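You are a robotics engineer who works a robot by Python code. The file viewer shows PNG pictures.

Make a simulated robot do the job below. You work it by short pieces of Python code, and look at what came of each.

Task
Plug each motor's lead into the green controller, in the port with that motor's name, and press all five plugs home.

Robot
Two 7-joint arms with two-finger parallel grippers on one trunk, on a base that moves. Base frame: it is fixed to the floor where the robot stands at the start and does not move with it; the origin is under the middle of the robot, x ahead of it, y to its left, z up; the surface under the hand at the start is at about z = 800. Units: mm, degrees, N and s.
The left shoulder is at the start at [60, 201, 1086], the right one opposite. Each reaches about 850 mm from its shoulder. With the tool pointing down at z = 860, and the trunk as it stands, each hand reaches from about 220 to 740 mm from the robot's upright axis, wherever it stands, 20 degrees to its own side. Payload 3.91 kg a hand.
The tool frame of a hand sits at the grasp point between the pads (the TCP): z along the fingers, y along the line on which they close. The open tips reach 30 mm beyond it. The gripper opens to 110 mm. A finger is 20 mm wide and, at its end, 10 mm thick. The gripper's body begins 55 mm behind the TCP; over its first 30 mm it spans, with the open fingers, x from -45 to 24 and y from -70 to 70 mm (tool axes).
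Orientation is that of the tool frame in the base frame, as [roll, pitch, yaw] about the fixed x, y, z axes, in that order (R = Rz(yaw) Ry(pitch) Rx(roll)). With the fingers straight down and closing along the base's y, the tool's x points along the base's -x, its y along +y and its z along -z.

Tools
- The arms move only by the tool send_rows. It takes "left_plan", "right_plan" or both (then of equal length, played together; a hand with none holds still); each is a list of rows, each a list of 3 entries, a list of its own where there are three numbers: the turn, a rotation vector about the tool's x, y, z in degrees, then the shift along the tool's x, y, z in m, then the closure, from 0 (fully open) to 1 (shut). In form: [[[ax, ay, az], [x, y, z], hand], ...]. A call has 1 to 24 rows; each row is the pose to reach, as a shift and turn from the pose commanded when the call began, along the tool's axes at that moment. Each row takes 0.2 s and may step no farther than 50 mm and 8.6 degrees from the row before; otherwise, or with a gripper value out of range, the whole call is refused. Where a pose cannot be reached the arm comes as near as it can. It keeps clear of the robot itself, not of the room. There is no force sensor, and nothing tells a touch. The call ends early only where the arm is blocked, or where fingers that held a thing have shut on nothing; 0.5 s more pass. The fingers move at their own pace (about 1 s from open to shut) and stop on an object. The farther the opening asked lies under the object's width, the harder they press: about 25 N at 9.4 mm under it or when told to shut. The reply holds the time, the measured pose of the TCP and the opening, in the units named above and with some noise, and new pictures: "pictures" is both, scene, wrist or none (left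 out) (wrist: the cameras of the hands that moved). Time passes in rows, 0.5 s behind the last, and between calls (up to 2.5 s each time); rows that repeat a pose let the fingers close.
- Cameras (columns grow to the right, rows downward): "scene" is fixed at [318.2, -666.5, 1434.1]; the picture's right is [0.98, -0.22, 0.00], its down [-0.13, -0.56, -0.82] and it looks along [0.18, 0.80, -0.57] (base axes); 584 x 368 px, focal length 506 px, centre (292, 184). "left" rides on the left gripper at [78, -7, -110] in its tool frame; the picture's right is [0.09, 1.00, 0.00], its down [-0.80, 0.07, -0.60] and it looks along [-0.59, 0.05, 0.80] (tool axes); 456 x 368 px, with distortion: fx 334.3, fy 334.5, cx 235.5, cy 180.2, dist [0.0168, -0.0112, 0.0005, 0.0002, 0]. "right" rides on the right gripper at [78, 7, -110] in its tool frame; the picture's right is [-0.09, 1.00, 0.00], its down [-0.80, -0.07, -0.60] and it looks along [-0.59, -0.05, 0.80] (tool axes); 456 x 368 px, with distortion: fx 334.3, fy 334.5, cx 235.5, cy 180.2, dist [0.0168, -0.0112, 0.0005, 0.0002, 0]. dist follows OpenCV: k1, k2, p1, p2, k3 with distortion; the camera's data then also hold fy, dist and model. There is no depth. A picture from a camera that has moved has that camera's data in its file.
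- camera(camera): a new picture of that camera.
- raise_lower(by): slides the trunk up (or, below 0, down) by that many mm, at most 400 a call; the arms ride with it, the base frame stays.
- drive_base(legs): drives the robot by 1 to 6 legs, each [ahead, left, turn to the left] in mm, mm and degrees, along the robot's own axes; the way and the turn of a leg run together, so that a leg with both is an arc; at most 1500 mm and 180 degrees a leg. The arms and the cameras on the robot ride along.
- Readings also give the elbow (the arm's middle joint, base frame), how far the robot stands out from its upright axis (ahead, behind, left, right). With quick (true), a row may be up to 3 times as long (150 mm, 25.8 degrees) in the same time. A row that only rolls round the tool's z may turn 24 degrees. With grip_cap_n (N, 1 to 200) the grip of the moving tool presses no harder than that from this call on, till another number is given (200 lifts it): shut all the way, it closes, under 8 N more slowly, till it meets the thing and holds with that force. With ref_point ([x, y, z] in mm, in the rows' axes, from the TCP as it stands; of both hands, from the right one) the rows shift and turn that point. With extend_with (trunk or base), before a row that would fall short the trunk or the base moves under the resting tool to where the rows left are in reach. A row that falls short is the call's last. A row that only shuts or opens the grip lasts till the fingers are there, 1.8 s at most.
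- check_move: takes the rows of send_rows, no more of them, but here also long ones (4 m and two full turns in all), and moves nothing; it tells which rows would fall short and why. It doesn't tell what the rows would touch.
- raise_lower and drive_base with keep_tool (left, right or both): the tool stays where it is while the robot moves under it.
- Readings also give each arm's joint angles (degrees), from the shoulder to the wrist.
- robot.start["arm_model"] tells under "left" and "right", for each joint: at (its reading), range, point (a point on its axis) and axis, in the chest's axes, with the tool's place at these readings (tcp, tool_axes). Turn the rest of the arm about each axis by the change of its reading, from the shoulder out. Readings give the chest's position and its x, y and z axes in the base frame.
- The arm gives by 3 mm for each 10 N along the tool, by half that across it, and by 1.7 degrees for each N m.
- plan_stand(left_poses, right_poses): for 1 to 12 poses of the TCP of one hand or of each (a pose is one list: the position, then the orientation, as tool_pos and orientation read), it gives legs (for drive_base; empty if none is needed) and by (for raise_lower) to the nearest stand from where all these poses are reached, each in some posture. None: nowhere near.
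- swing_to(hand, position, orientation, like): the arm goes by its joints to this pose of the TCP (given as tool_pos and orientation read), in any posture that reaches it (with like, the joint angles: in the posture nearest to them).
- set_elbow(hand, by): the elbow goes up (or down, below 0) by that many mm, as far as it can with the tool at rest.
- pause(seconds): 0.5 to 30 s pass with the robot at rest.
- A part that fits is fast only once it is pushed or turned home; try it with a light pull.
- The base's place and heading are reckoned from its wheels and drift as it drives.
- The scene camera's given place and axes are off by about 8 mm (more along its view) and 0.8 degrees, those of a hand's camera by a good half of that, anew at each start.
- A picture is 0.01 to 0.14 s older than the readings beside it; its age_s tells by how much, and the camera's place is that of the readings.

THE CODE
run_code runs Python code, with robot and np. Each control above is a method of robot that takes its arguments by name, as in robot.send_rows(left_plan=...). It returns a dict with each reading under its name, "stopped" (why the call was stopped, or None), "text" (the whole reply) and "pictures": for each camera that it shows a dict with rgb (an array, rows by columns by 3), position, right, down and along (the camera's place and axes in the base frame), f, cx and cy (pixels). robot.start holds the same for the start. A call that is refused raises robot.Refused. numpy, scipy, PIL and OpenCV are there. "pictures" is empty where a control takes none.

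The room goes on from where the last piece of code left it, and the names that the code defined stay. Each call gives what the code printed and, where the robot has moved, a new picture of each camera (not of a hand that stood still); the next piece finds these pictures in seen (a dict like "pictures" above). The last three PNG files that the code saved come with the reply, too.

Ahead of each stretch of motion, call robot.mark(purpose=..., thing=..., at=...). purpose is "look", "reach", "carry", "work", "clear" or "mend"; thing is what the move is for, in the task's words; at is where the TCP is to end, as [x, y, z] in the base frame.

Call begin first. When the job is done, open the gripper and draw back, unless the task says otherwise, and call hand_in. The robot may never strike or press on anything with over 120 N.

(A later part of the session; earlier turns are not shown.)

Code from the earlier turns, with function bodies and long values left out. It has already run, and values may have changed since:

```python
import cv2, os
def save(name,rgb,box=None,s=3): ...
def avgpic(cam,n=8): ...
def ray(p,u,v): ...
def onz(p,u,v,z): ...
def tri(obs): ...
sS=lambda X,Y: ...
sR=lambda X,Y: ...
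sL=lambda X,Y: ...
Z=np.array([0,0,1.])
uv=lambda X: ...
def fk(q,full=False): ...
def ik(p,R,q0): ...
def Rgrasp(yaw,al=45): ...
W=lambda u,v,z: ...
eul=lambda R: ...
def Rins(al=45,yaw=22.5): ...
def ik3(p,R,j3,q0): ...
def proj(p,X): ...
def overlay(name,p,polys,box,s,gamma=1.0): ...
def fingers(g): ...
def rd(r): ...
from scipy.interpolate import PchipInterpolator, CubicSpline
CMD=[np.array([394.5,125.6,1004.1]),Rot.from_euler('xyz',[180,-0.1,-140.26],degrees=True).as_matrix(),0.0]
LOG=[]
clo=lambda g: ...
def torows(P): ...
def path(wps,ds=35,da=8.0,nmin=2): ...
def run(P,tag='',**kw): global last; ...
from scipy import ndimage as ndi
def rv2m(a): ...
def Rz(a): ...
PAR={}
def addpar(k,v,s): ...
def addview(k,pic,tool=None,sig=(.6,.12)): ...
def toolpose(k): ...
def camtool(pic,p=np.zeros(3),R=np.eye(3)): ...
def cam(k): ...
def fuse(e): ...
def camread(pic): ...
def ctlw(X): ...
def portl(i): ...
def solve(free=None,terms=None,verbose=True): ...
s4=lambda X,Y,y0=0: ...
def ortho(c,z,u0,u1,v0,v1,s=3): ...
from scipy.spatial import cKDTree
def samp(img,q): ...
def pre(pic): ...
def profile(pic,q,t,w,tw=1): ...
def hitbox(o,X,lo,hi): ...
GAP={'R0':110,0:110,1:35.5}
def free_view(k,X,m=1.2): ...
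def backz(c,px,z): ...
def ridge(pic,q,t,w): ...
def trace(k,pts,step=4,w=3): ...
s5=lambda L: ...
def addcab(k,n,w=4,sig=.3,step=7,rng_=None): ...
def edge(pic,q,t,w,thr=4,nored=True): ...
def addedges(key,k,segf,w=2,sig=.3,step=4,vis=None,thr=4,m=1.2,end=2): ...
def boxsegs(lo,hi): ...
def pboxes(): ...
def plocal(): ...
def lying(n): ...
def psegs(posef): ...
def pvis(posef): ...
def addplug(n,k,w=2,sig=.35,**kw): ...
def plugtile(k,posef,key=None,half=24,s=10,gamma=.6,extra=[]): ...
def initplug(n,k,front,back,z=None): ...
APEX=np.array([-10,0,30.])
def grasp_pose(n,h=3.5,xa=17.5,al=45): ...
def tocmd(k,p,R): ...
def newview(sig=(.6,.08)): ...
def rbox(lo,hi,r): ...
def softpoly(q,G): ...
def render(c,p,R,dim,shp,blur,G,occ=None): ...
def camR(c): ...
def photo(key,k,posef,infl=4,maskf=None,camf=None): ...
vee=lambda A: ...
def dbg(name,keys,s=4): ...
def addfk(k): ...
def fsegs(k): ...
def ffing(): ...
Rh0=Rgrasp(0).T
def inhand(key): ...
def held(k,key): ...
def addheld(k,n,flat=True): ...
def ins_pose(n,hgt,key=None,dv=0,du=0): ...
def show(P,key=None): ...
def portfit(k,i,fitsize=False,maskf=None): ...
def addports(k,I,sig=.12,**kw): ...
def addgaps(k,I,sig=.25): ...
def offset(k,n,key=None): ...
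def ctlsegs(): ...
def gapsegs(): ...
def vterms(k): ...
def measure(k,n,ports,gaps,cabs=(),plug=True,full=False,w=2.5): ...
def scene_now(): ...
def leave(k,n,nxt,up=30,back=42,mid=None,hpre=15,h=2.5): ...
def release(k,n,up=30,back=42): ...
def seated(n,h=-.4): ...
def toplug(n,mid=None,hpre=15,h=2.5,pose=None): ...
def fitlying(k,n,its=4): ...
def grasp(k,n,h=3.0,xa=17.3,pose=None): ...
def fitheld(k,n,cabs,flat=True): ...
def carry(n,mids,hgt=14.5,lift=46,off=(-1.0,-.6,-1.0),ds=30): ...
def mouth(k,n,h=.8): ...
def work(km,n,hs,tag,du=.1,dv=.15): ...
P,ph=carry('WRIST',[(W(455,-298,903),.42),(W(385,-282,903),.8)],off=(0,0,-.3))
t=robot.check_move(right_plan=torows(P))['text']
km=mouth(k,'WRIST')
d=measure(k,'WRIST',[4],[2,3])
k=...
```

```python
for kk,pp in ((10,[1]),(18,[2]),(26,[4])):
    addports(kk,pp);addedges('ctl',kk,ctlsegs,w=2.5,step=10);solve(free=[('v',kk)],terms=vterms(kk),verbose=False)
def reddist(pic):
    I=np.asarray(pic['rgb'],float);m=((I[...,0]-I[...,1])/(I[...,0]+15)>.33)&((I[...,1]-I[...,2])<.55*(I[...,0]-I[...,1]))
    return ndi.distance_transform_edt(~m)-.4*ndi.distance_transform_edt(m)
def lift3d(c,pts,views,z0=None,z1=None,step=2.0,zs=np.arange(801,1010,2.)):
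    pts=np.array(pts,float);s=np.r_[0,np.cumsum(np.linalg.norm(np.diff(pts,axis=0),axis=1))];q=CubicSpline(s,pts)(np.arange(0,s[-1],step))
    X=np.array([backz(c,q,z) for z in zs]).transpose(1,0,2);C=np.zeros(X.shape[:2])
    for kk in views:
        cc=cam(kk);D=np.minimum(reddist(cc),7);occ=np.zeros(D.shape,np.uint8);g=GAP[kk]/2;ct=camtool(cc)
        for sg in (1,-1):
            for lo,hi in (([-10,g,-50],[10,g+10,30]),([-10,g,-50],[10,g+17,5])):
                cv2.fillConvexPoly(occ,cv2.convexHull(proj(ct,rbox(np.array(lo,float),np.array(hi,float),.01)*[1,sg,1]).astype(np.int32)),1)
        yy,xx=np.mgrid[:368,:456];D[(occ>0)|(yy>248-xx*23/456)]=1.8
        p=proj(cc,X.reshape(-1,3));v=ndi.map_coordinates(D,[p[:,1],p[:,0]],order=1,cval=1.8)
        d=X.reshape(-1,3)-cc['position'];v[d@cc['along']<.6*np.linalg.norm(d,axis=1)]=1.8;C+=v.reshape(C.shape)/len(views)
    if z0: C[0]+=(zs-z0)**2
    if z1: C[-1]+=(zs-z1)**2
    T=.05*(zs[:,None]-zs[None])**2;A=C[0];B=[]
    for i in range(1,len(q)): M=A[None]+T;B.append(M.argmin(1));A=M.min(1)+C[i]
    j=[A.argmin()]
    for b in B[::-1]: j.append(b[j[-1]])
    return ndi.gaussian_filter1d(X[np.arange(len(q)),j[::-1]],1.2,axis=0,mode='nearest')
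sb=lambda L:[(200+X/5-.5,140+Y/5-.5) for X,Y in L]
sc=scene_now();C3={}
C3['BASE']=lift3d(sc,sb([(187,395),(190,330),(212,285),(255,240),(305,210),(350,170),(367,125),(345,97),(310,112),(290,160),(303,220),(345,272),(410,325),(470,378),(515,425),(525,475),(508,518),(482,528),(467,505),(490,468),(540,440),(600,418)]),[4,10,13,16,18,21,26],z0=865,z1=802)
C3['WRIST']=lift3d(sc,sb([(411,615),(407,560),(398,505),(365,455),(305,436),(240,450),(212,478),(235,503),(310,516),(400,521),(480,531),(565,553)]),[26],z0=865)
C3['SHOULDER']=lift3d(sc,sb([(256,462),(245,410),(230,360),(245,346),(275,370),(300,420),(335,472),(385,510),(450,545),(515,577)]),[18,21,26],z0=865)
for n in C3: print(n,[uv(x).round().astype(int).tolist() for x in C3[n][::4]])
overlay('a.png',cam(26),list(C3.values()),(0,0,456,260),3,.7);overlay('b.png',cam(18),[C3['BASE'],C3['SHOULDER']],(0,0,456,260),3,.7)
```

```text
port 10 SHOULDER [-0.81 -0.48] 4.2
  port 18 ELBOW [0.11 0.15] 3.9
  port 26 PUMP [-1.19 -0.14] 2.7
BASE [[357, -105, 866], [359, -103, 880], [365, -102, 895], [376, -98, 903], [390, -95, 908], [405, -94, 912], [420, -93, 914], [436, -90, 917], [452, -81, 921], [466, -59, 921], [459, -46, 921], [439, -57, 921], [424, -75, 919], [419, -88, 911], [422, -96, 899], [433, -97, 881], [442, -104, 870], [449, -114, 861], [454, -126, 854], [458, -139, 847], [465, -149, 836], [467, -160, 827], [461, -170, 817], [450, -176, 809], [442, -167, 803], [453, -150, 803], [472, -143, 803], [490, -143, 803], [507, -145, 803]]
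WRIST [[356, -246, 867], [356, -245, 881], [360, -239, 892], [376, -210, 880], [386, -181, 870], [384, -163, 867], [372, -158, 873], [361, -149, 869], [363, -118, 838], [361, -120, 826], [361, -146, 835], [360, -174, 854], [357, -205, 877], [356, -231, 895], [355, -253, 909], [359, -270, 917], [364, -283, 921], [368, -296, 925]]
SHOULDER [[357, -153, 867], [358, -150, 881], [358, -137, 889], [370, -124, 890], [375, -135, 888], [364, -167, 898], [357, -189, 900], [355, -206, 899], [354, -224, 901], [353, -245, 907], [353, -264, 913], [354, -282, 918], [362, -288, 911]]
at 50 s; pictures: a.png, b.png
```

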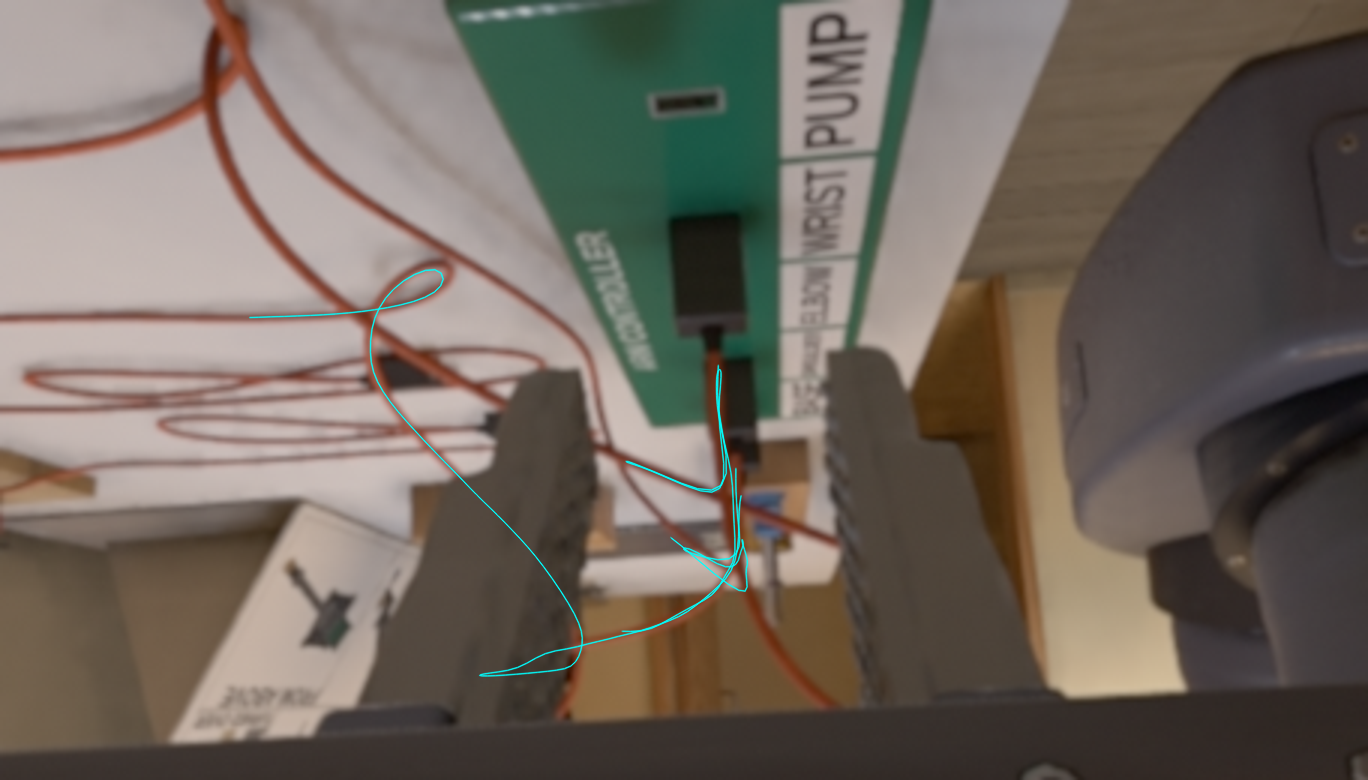

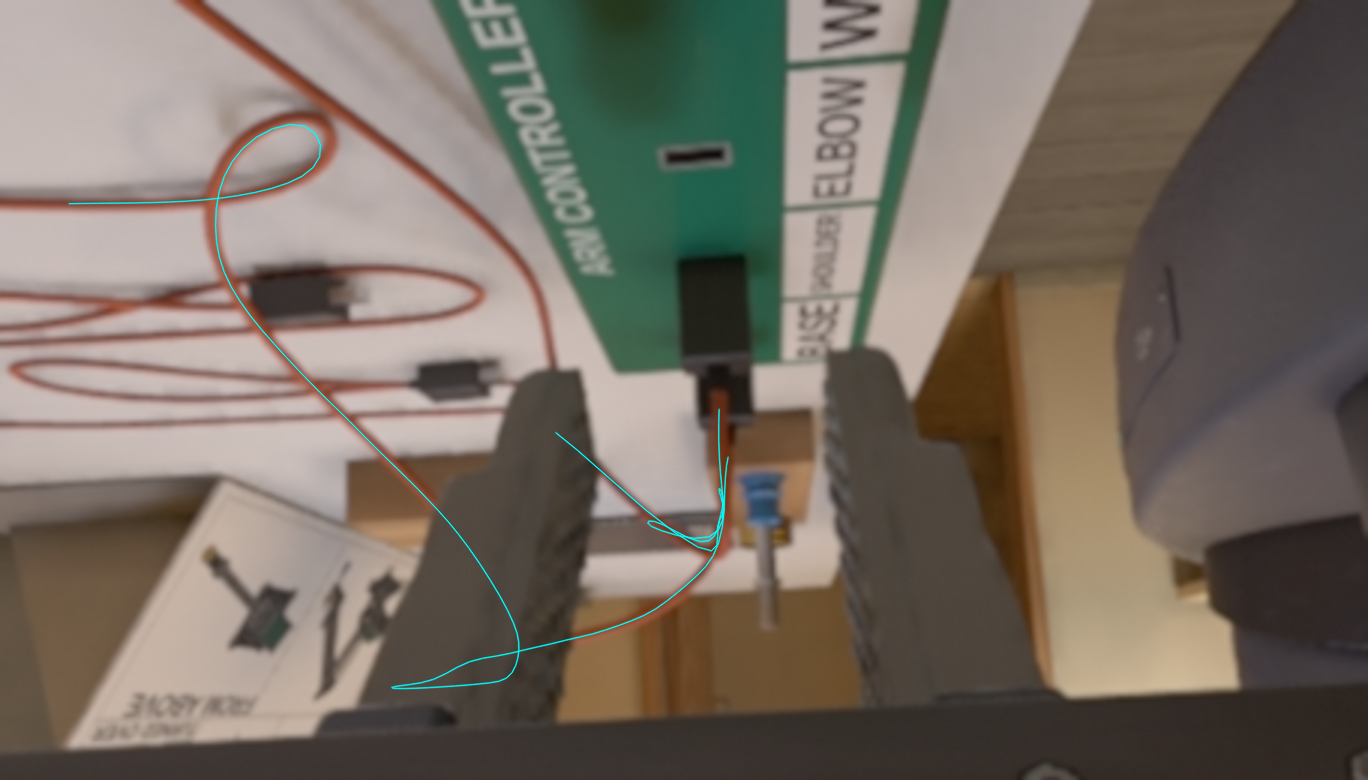

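```python
def dens(pts,step=.5):
    pts=np.array(pts,float);s=np.r_[0,np.cumsum(np.linalg.norm(np.diff(pts,axis=0),axis=1))];return CubicSpline(s,pts)(np.arange(0,s[-1],step))
def match(c1,pts,c2,line):
    T=cKDTree(dens(line));zs=np.arange(800,1010,.5);out=[]
    for q in pts:
        o,r=ray(c1,*q);X=o+r*((zs-o[2])/r[2])[:,None];d=T.query(proj(c2,X))[0];d[(X-c2['position'])@c2['along']<30]=99;i=d.argmin()
        print('  ',uv(X[i]).round(),round(d[i],1))
        if d[i]<1.5: out.append(X[i])
    return out
s3=lambda L:[(X/3-.5,Y/3-.5) for X,Y in L]
print('wrist up');a=match(sc,sb([(407,560),(398,505),(385,478),(365,455),(335,441),(305,436)]),cam(26),s3([(714,360),(720,470),(738,570),(770,640),(830,703),(900,735)]))
print('wrist down');b=match(sc,sb([(212,478),(235,503),(270,512),(310,516),(355,519),(400,521),(480,531),(565,553)]),cam(26),s3([(960,600),(900,568),(838,542),(720,495),(600,447),(500,405),(370,320),(270,230),(220,150),(210,80)]))
print('shoulder');c_=match(sc,sb([(245,346),(275,370),(300,420),(335,472),(385,510),(450,545),(515,577)]),cam(26),s3([(728,568),(680,535),(635,485),(603,420),(590,355),(540,308),(440,245),(330,175),(270,105),(225,20)]))
C3['WRIST']=np.array(a+b);C3['SHOULDER']=np.array(c_)
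```

```text
wrist up
   [ 357. -243.  886.] 0.2
   [ 355. -242.  909.] 0.1
   [ 344. -252.  933.] 0.1
   [ 348. -235.  928.] 1.5
   [ 338. -233.  938.] 0.1
   [ 358. -183.  896.] 0.1
wrist down
   [ 318. -192.  904.] 0.2
   [ 313. -213.  911.] 0.2
   [ 322. -219.  907.] 0.2
   [ 335. -223.  902.] 0.2
   [ 349. -226.  895.] 0.2
   [ 365. -228.  888.] 0.2
   [ 390. -238.  877.] 0.1
   [ 415. -252.  864.] 0.2
shoulder
   [ 382. -107.  876.] 0.1
   [401. -95. 850.] 0.0
   [ 406. -103.  828.] 0.1
   [ 403. -130.  822.] 0.0
   [ 395. -175.  839.] 0.0
   [ 385. -229.  867.] 0.1
   [ 424. -213.  819.] 0.1
at 50 s; pictures: none, as the robot has not moved
```

```python
def pump_pose(roll=None,za=-1.9):
    p,R=lying('PUMP');roll=PAR['pl','PUMP'][4]+1.5 if roll is None else roll
    Rp=Rz(PAR['pl','PUMP'][2])@rv2m([roll,0,0]);Rg=Rp@Rgrasp(0);return p+R[:,0]*17.3+Rp[:,2]*za-Rg@APEX,Rg
print(PAR['pl','PUMP'])
P,pg=toplug('PUMP',mid=[(W(470,-315,930),.42),(W(535,-215,925),.78),(W(520,-112,885),.97)],pose=pump_pose())
P=[(p,R,clo(35-9*min(1,(i+1)/2))) for i,(p,R,c) in enumerate(P)]
def clearance(P,curves,key=None):
    out={}
    boxes=[([-10,-28,-55],[10,28,30]),([-45,-70,-130],[24,70,-55]),([20,-25,-140],[101,35,-95]),([-45,-45,-240],[45,45,-130])]+([([-12,-8,20],[15,8,50])] if key else [])
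    for n,X in curves.items():
        d=[]
        for p,R,c in P:
            Y=(X-p)@R;d.append(min(np.linalg.norm(np.maximum(0,np.maximum(lo-Y,Y-hi)),axis=1).min() for lo,hi in boxes))
        print(n,np.round(d).astype(int))
C3['SHOULDER']=np.delete(C3['SHOULDER'],5,0)
clearance(P,C3);t=robot.check_move(right_plan=torows(P))['text'];print(len(P),t);assert 'every row' in t
robot.mark(purpose='reach',thing='plug of the PUMP motor lead',at=pg.tolist())
run(P,'pregrasp PUMP');k=newview();addfk(k)
overlay('a.png',cam(k),list(psegs(lambda:lying('PUMP'))),(0,0,456,260),4,.7)
```

```text
[467.67 105.38  27.23   1.74 -14.48  -0.3 ]
BASE [160 162 164 163 158 152 144 135 123 111 100  92  82  65  52  40  27  27]
WRIST [ 54  58  66  66  64  65  66  66  67  74  88 105 116 119 125 137 144 146]
SHOULDER [120 123 126 125 122 120 117 113 110 108 109 115 122 121 103  88  76  69]
18 every row is in reach
27 pregrasp PUMP rows 18 t 54.4 stopped None gap 26.0 [-0.4, 59.5, 0.2, 73.9, -13.6, 94.6, 32.3] [-475.0, 115.0]
   cmd uvz [501.61 -83.62 849.34] | read-cmd [-0.42  0.57  0.56] [-0.25 -0.01 -0.14] | cam [-0.93  0.25 -0.4 ] [-0.15  0.01 -0.16] | fk [-1.93  0.4   0.8 ] [-0.06 -0.26 -0.18]
at 54 s; pictures: scene, right, a.png
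```

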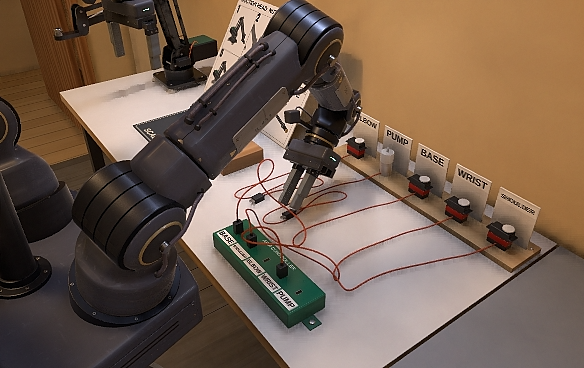

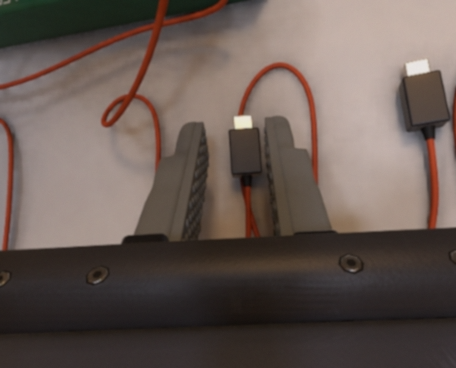

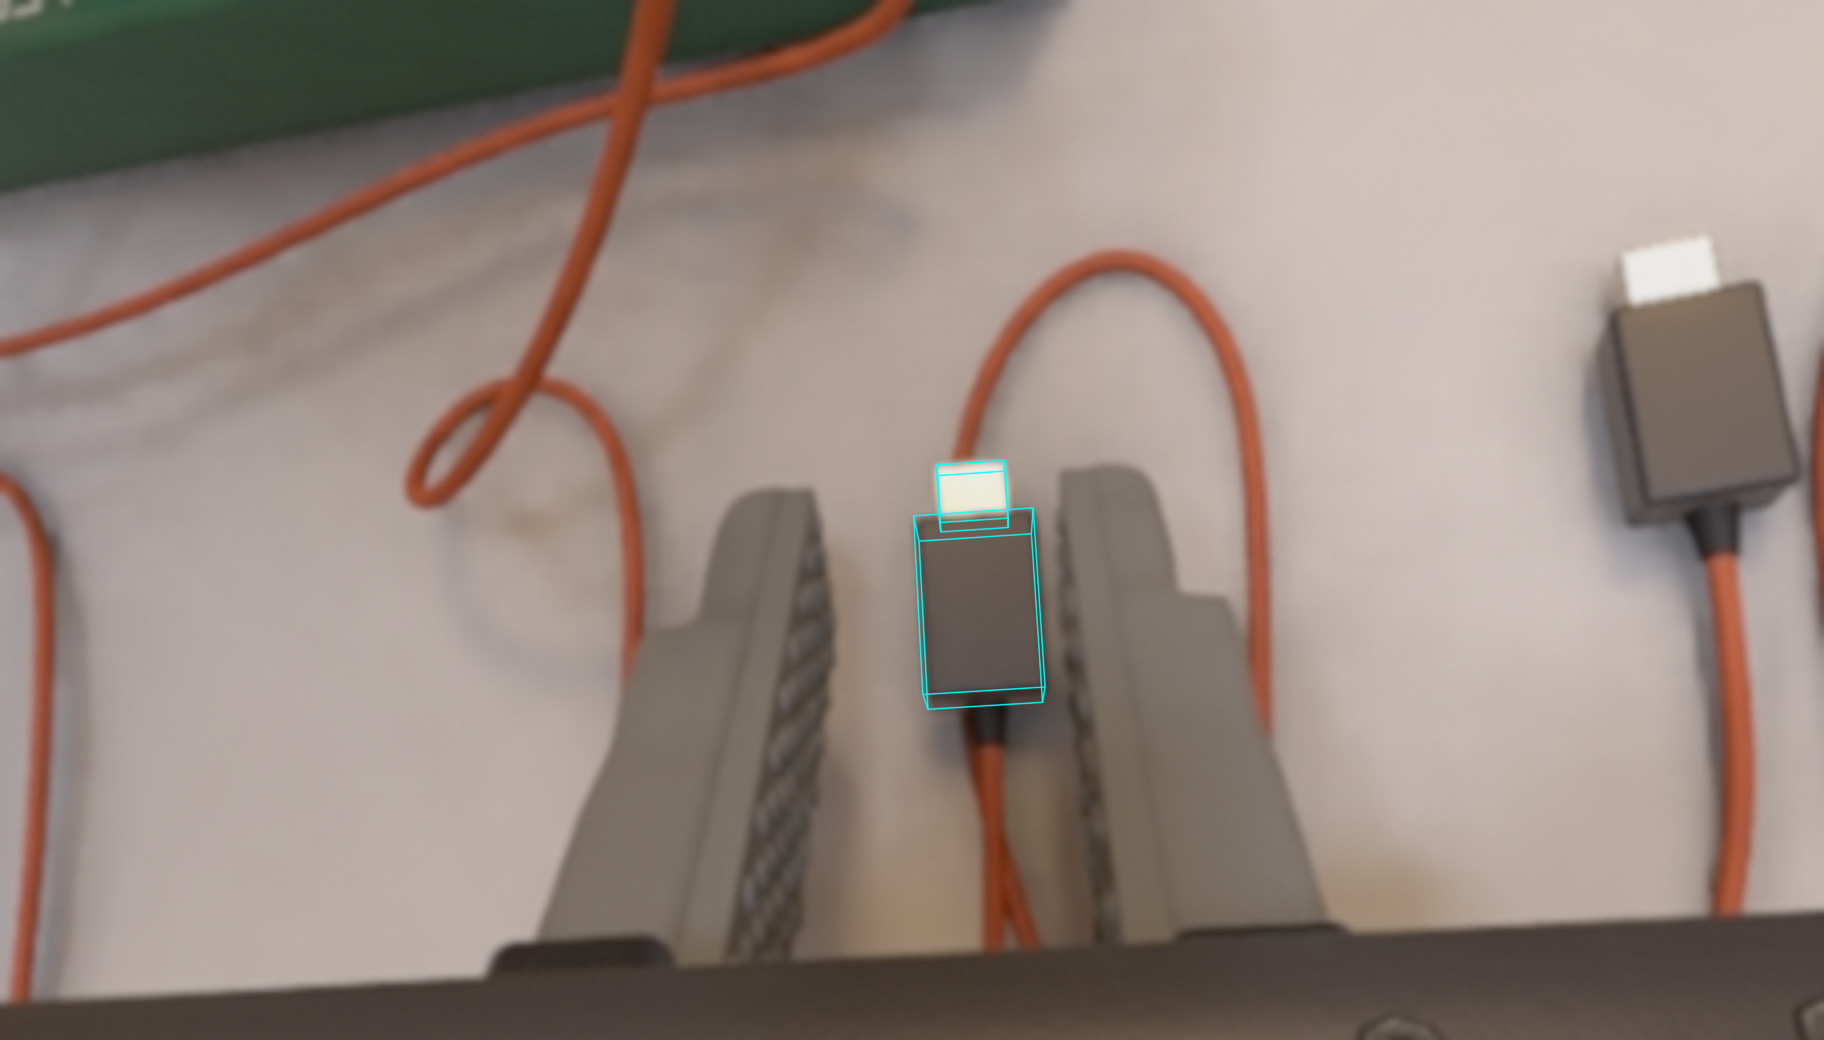

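```python
addcab(k,'P',3)
for it in range(3):
    for n in ('PUMP','ELBOW'): photo(('pl',n),k,lambda n=n:lying(n))
    solve(free=[('v',k),('pl','PUMP'),('pl','ELBOW')],verbose=False)
print(PAR['pl','PUMP'],PAR['pl','ELBOW'],uv(toolpose(k)[0]-LOG[k]['cmd'][0]))
pg,Rg=pump_pose();print('lowest finger corner',(pg+Rg@[-10,23,30])[2]-PAR['zt'][0])
pc,Rc_=tocmd(k,pg+Z*.35,Rg);print('step',uv(pc-CMD[0]))
robot.mark(purpose='reach',thing='plug of the PUMP motor lead',at=pg.tolist())
run(path([(pc,Rc_,CMD[2])],ds=9)+[(pc,Rc_,1.0)],'grasp PUMP');k=newview();addfk(k)
addcab(k,'P',3)
for it in range(3):
    photo(('pl','ELBOW'),k,lambda:lying('ELBOW'));solve(free=[('v',k)],terms=vterms(k),verbose=False)
pt,Rt=toolpose(k);pp,Rp=lying('PUMP');h=np.r_[Rh0.T@(Rt.T@(pp-pt)-APEX),vee(Rh0.T@Rt.T@Rp)];print('if unmoved',h,'true-cmd',uv(pt-CMD[0]))
addpar(('h','PUMP'),[h[0],0.1,h[2],0,h[4],0],[1,.3,.4,.4,1,.4])
for it in range(4):
    photo(('h','PUMP'),k,lambda k=k:held(k,'PUMP'));solve(free=[('h','PUMP')],terms=[(('h','PUMP'),k)],verbose=it==3)
overlay('a.png',cam(k),list(psegs(lambda:held(k,'PUMP'))),(160,70,320,220),5,.7)
```

```text
[467.69 105.36  27.22   1.76 -14.35  -0.37] [416.29 174.79  29.17  -0.07  -0.36   0.14] [-0.91  0.05 -0.34]
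lowest finger corner 0.5400175527738611
step [  0.92  -0.14 -15.15]
28 grasp PUMP rows 3 t 55.9 stopped None gap 15.4 [0.1, 61.4, 0.0, 73.2, -14.0, 93.4, 31.4] [-475.0, 115.0]
   cmd uvz [502.52 -83.76 834.19] | read-cmd [-0.69  0.2  -0.99] [-0.03  0.08  0.19] | cam [-0.93 -0.19 -0.78] [-0.03  0.12  0.11] | fk [-1.86  0.13  0.65] [-0.01 -0.11  0.15]
if unmoved [-17.31   0.27   1.5   -1.66  -0.41  -0.3 ] true-cmd [-0.87 -0.08 -0.4 ]
('h', 'PUMP') [-17.5   -0.1    1.39  -0.19  -1.04  -0.44] +- [0.14 0.06 0.35 0.38 0.48 0.26]
{(('h', 'PUMP'), 28): 0.87}
at 56 s; pictures: scene, right, a.png
```

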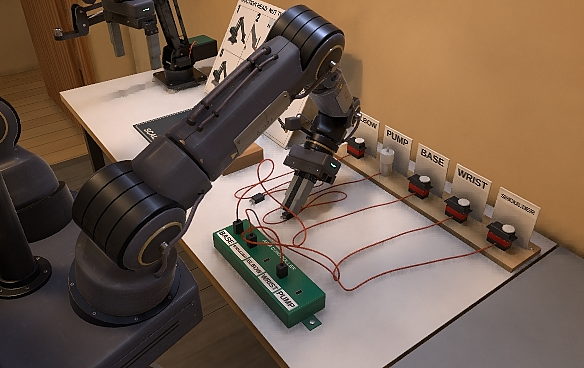

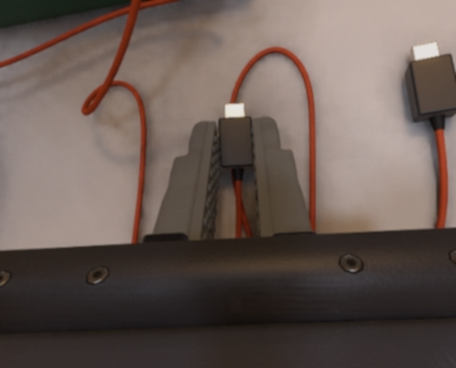

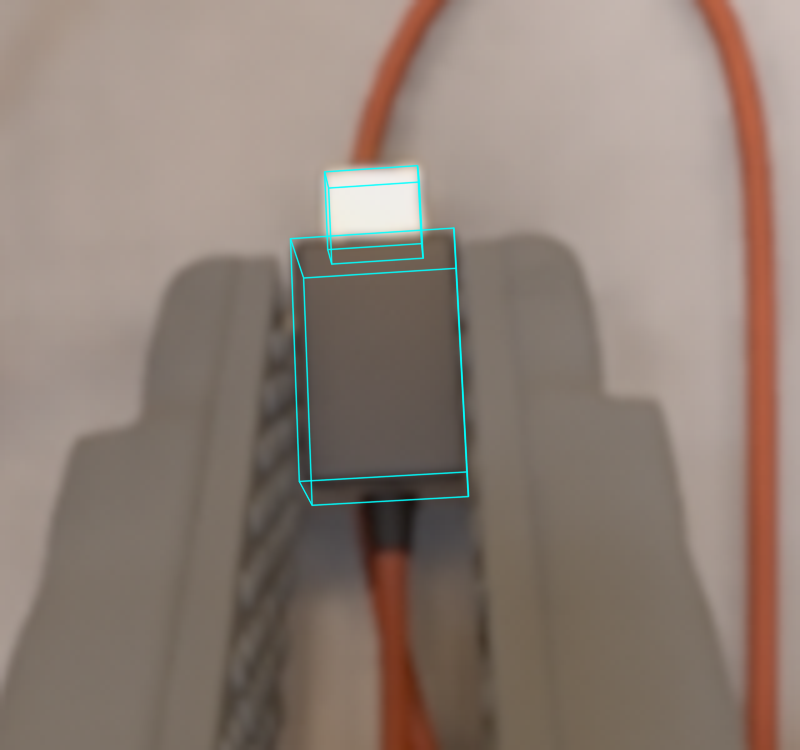

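```python
PAR['h','PUMP'][4]=-.5
P,ph=carry('PUMP',[(W(515,-165,905),.24),(W(475,-295,915),.55),(W(390,-326,907),.85)],off=(0,0,-.3),ds=33);t=robot.check_move(right_plan=torows(P))['text'];print(len(P),t)
clearance(P,C3,'PUMP');assert 'every row' in t
robot.mark(purpose='carry',thing='plug of the PUMP motor lead',at=ph.tolist())
run(P,'hover PUMP');k=newview();addfk(k)
measure(k,'PUMP',[4],[3],());save('b.png',255*(LOG[k]['pic']['rgb']/255)**.7,(0,0,456,260),3)
```

```text
17 every row is in reach
BASE [ 27  14  18  29  42  55  73  93 109 120 127 134 138 139 138 136 136]
WRIST [146 133 127 108  90  72  53  47  47  50  47  42  42  42  44  43  43]
SHOULDER [52 60 73 88 78 69 70 79 87 92 93 94 97 96 93 92 91]
29 hover PUMP rows 17 t 59.7 stopped None gap 15.4 [72.8, 16.3, 7.7, 119.6, 20.4, 62.1, -154.1] [-475.0, 115.0]
   cmd uvz [ 356.35 -316.35  880.87] | read-cmd [-0.09  0.18 -0.17] [-0.02 -0.05 -0.23] | cam [ 0.67  0.39 -1.06] [-0.16 -0.05 -0.22] | fk [-0.76  0.72  0.39] [ 0.01 -0.13 -0.09]
  port 29 PUMP [-1.77 -1.  ] 4.6
  port 29 PUMP [-0.04 -0.01] 4.6
plug shift in hand [ 0.09  0.19  0.01 -0.   -0.22  0.4 ]
true-cmd [-0.47  0.56 -0.2 ] [-0.05 -0.02 -0.19]
tongue tip - port (u,v,z) [-0.39  0.47  6.66] tilt [-0.13 -0.1  -0.03]
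at 60 s; pictures: scene, right, a.png, b.png
```

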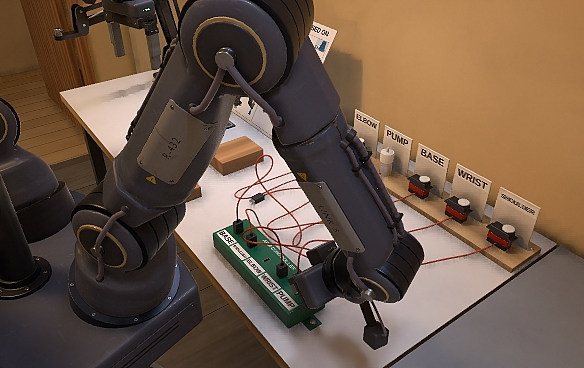

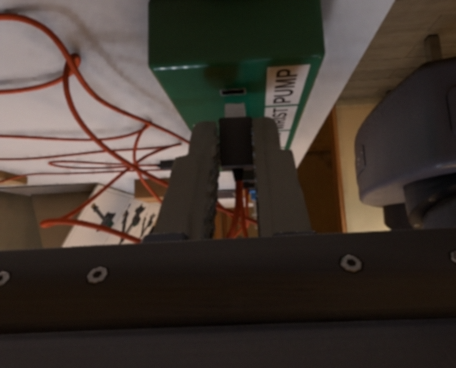

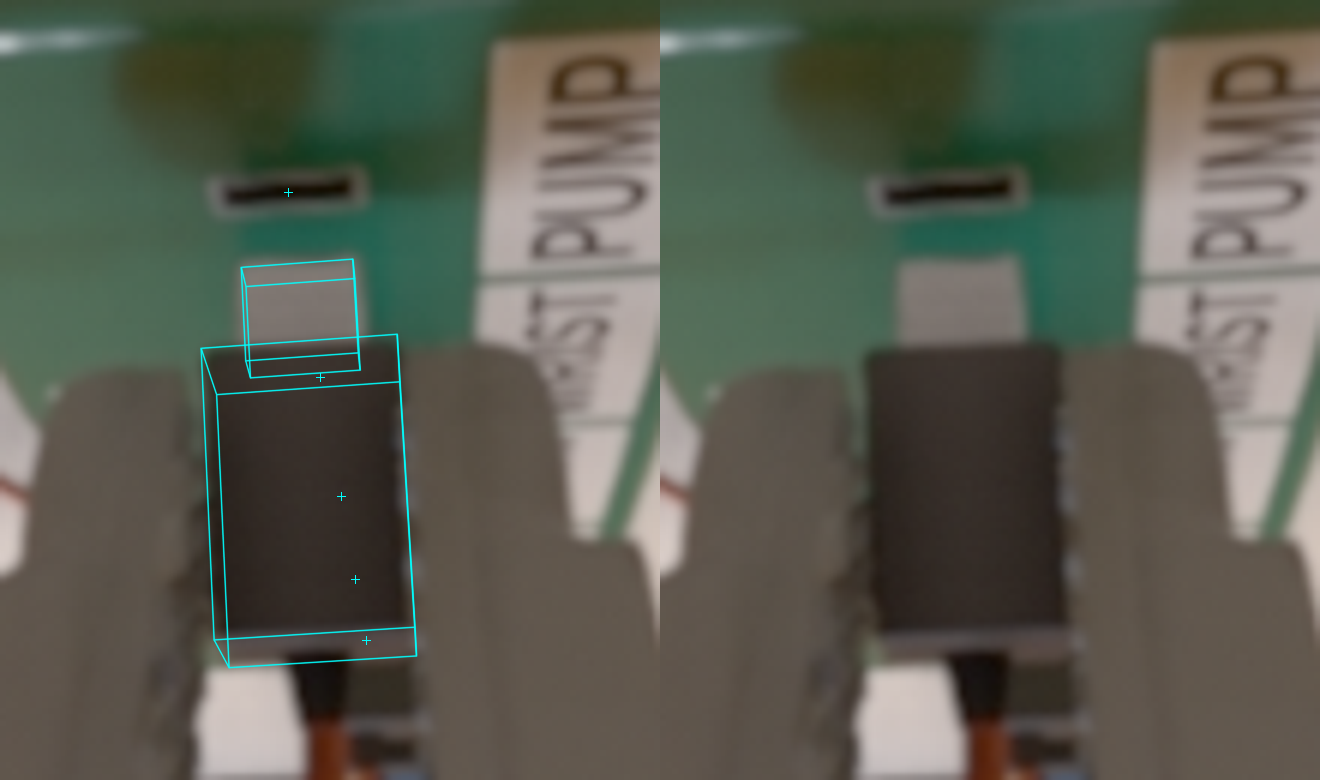

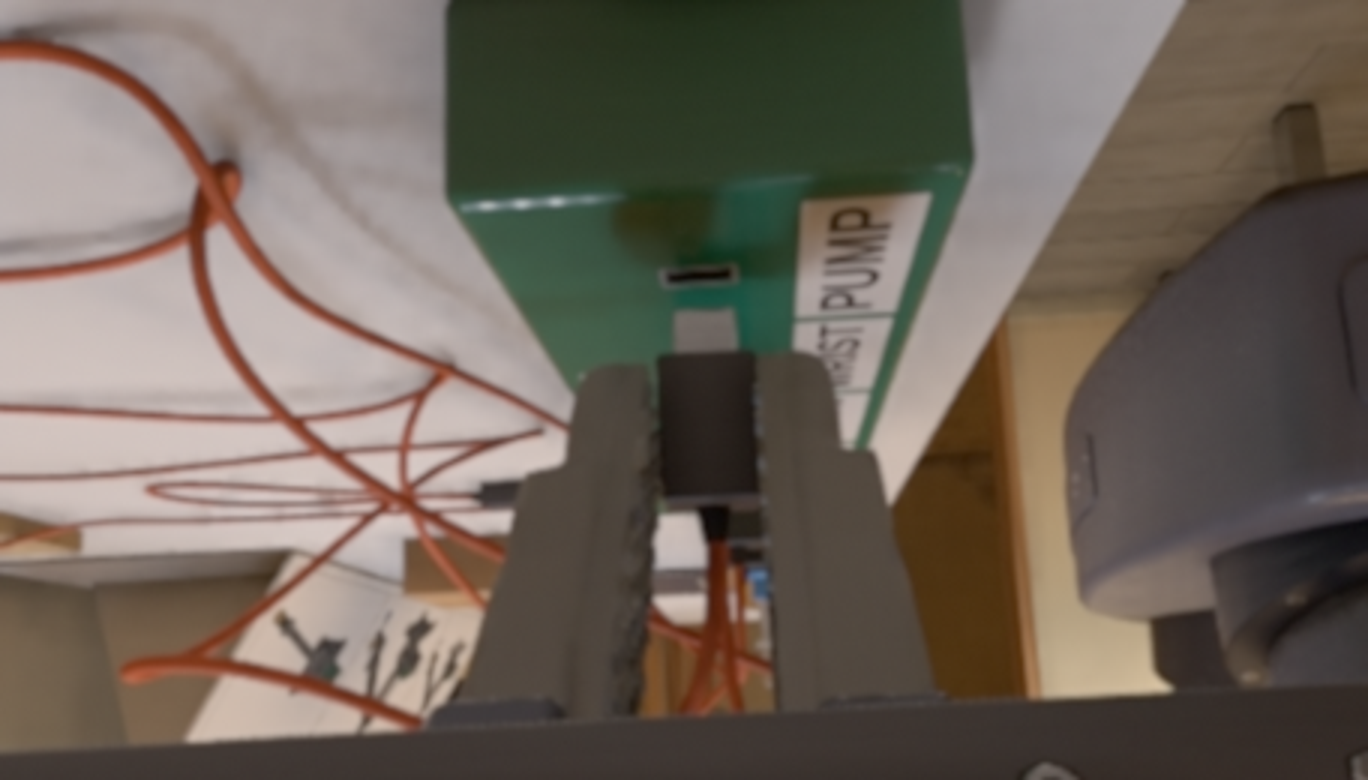

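```python
PAR['h','PUMP']=PAR['h',('PUMP',k)].copy()
addpar('end',[21.9,32.3,32.5,-38.5],[2,2,2,2])
def endsegs():
    a,b,_=PAR['lab'];h,e1,e2,e3=PAR['end'];v=portl(4)[1];z=PAR['labz'][0]
    return ctlw([[a+1,v-h,z],[b-1,v-h,z],[e1,v-20,-1],[e1,v+40,-1],[e2,v-24,-5],[e2,v-24,-28],[e3,v-24,-5],[e3,v-24,-28]]).reshape(-1,2,3)
for w in (4,2):
    addedges('end',k,endsegs,w=w,step=8);solve(free=['end'],terms=[('end',k)],verbose=w==2)
def measure2(k,n):
    for w in (4,2):
        addedges('end',k,endsegs,w=w,step=8);addedges('ctl',k,ctlsegs,w=2,step=10);solve(free=[('v',k)],terms=vterms(k),verbose=False)
    return measure(k,n,[],[3],w=1.5)
km=mouth(k,'PUMP');d=measure2(km,'PUMP')
if np.hypot(*d[:2])<1.0 and d[2]>-.3:
    h0=7.8+d[2]
    k=work(km,'PUMP',(min(h0,8.3),6.8,5.2,3.2),'enter',du=0,dv=.3);d=measure2(k,'PUMP')
    if d[2]<-1.9:
        k=work(km,'PUMP',(1,-1.2,-3.3,-5),'home',du=0,dv=.3);d=measure2(k,'PUMP')
```

```text
end [ 21.65  32.97  32.5  -38.5 ] +- [0.13 0.07 2.   2.  ]
{('end', 29): 0.19}
30 mouth PUMP rows 2 t 60.6 stopped None gap 15.4 [72.6, 17.4, 7.6, 119.3, 20.2, 61.5, -153.8] [-475.0, 115.0]
   cmd uvz [ 357.25 -316.57  874.89] | read-cmd [ 0.18 -0.43  1.21] [ 0.38 -0.05 -0.17] | cam [-0.34 -0.27  0.05] [ 0.06 -0.07 -0.08] | fk [-0.93  0.78  1.07] [ 0.18 -0.17 -0.17]
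plug shift in hand [-0.05  0.08  0.01 -0.   -0.11  0.09]
true-cmd [-0.63  1.35  0.42] [ 0.22 -0.06 -0.14]
tongue tip - port (u,v,z) [-0.16  1.18  1.46] tilt [ 0.27 -0.03  0.05]
at 61 s; pictures: scene, right, a.png
```

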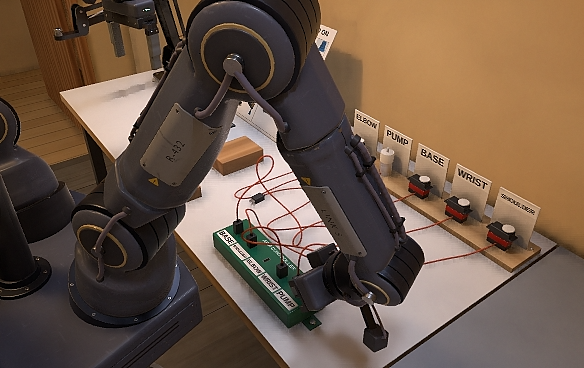

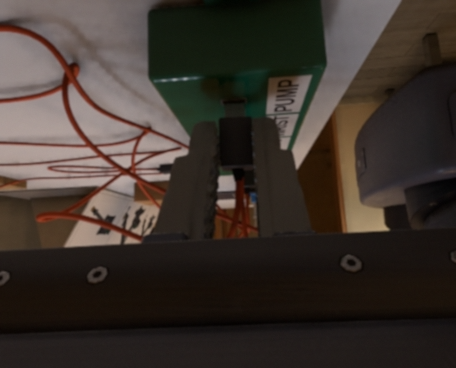

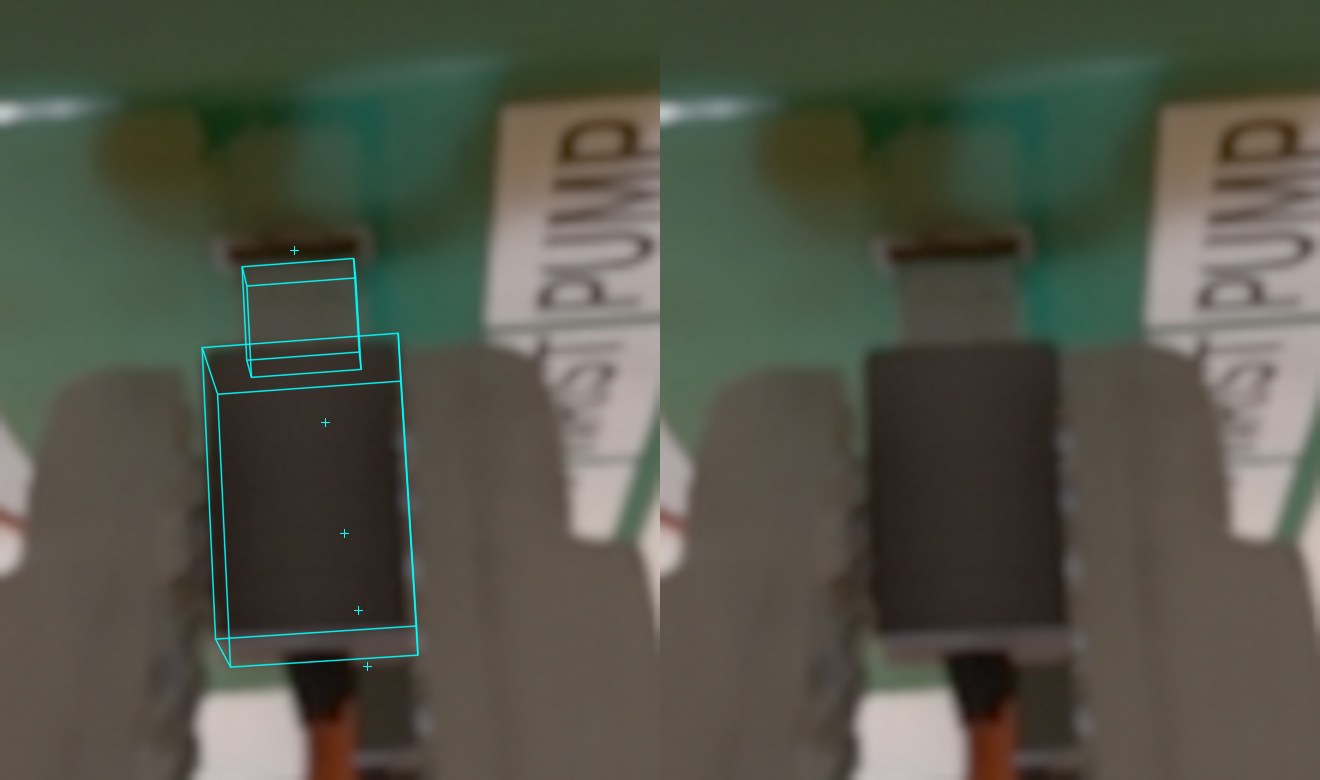

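```python
k=work(km,'PUMP',(8.4,7,5.2,3.2),'enter',du=.05,dv=.5);d=measure2(k,'PUMP')
if d[2]<-1.9:
    k=work(km,'PUMP',(1,-1.2,-3.3,-5),'home',du=.05,dv=.5);d=measure2(k,'PUMP')
```

```text
31 enter PUMP rows 4 t 61.6 stopped None gap 15.3 [72.6, 18.3, 7.5, 119.2, 20.1, 60.7, -154.1] [-475.0, 115.0]
   cmd uvz [ 357.46 -317.07  868.87] | read-cmd [-0.83  0.74  1.13] [ 0.45 -0.16 -0.08] | cam [ 0.07 -0.14  2.41] [ 0.3  -0.17 -0.07] | fk [-1.12  0.78  1.86] [ 0.35 -0.17 -0.07]
plug shift in hand [ 0.11  0.01 -0.   -0.   -0.35  0.01]
true-cmd [-0.58  1.13  1.74] [ 0.34 -0.14 -0.09]
tongue tip - port (u,v,z) [ 0.14  0.36 -3.31] tilt [ 0.11 -0.08  0.04]
32 home PUMP rows 4 t 62.8 stopped None gap 15.3 [74.7, 19.6, 9.6, 118.9, 19.7, 60.1, -154.2] [-475.0, 115.0]
   cmd uvz [ 357.46 -317.07  860.67] | read-cmd [-0.49  0.26  4.83] [ 0.65 -0.3  -0.02] | cam [-0.53 -0.66  3.72] [ 0.77 -0.32 -0.15] | fk [-0.76  0.54  4.89] [ 0.87 -0.35 -0.09]
plug shift in hand [ 0.18 -0.02 -0.   -0.   -0.41 -0.13]
true-cmd [0.08 3.57 3.76] [ 0.79 -0.25 -0.06]
tongue tip - port (u,v,z) [ 0.85  3.11 -9.28] tilt [ 0.56 -0.19  0.08]
at 63 s; pictures: scene, right, a.png
```

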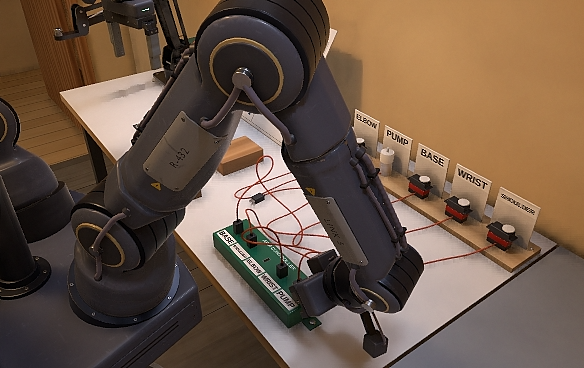

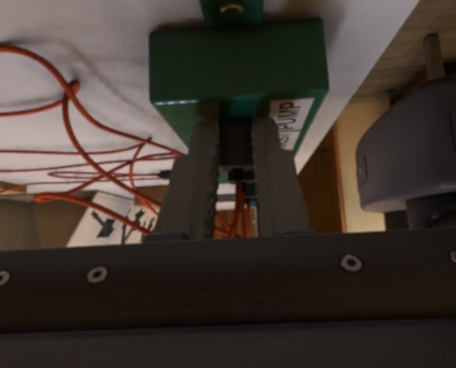

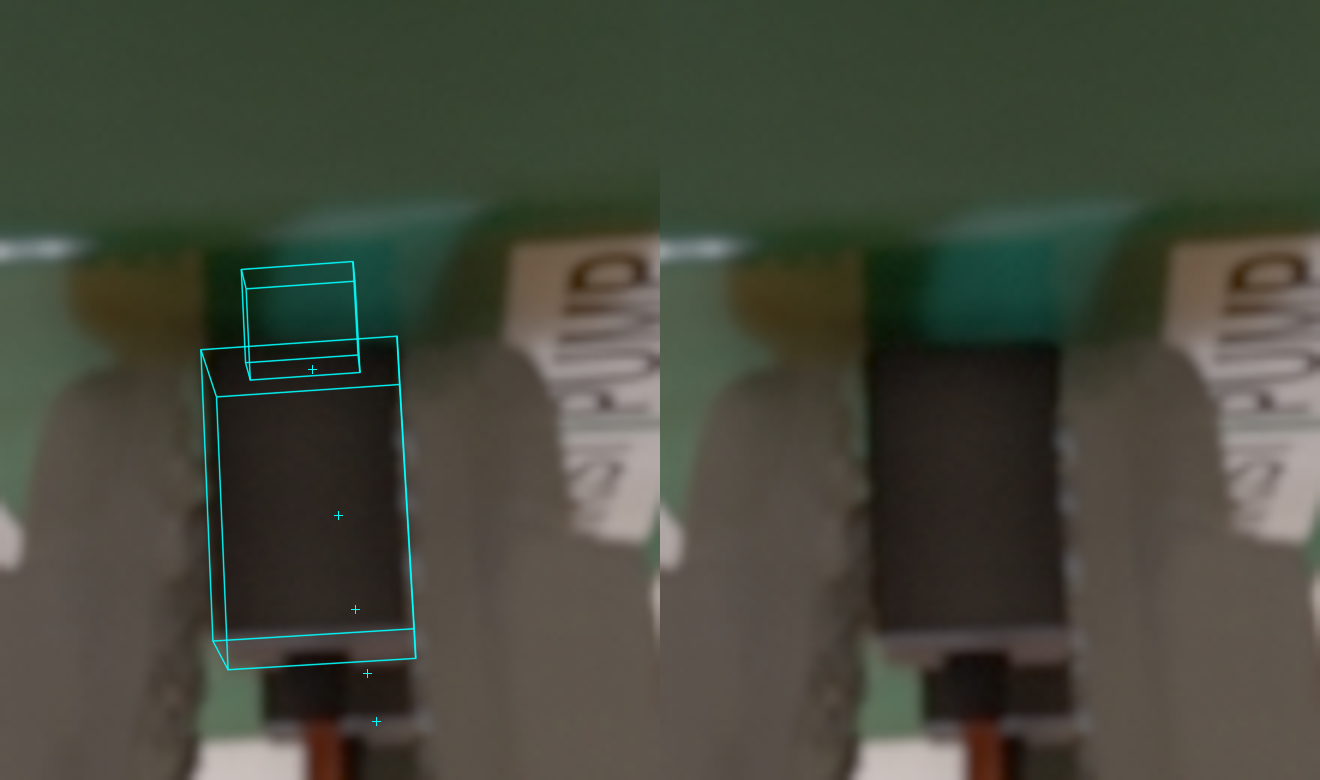

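```python
k=work(km,'PUMP',(-1.5,.7),'pull',du=.05,dv=.3);addfk(k);d=measure2(k,'PUMP');dep=d[2]+.31*(d[1]-.2);print('depth',dep)
if dep<-7.9:
    k=release(km,'PUMP',up=45,back=50);addfk(k)
    overlay('a.png',cam(k),list(psegs(lambda:seated('PUMP'))[:12]),(0,0,456,260),3,.7)
    sc=scene_now();save('b.png',255*(sc['rgb']/255)**.7,(200,140,480,340),5)
```

```text
33 pull PUMP rows 2 t 63.3 stopped None gap 15.3 [74.5, 19.2, 9.6, 119.1, 19.4, 59.9, -153.7] [-475.0, 115.0]
   cmd uvz [ 357.46 -317.27  866.37] | read-cmd [-0.37  0.74 -0.67] [ 0.55 -0.16 -0.18] | cam [-1.15  0.2  -1.66] [ 0.31 -0.19 -0.12] | fk [-1.16  0.84  0.03] [ 0.41 -0.15 -0.04]
plug shift in hand [ 0.19 -0.02 -0.   -0.   -0.45 -0.14]
true-cmd [-0.77  1.04 -0.65] [ 0.42 -0.08 -0.12]
tongue tip - port (u,v,z) [-0.08  0.13 -8.17] tilt [ 0.19 -0.02  0.02]
depth -8.190161614354118
34 clear PUMP rows 6 t 65.3 stopped None gap 35.1 [76.7, 14.6, 7.6, 110.5, 17.0, 73.2, -152.6] [-475.0, 115.0]
   cmd uvz [ 357.41 -367.57  909.67] | read-cmd [-0.42  0.3   2.33] [-0.15  0.27 -0.07] | cam [-0.18  0.02  1.52] [-0.2   0.21 -0.12] | fk [-0.74  0.29  2.58] [-0.19  0.18 -0.13]
at 65 s; pictures: scene, right, a.png, b.png
```

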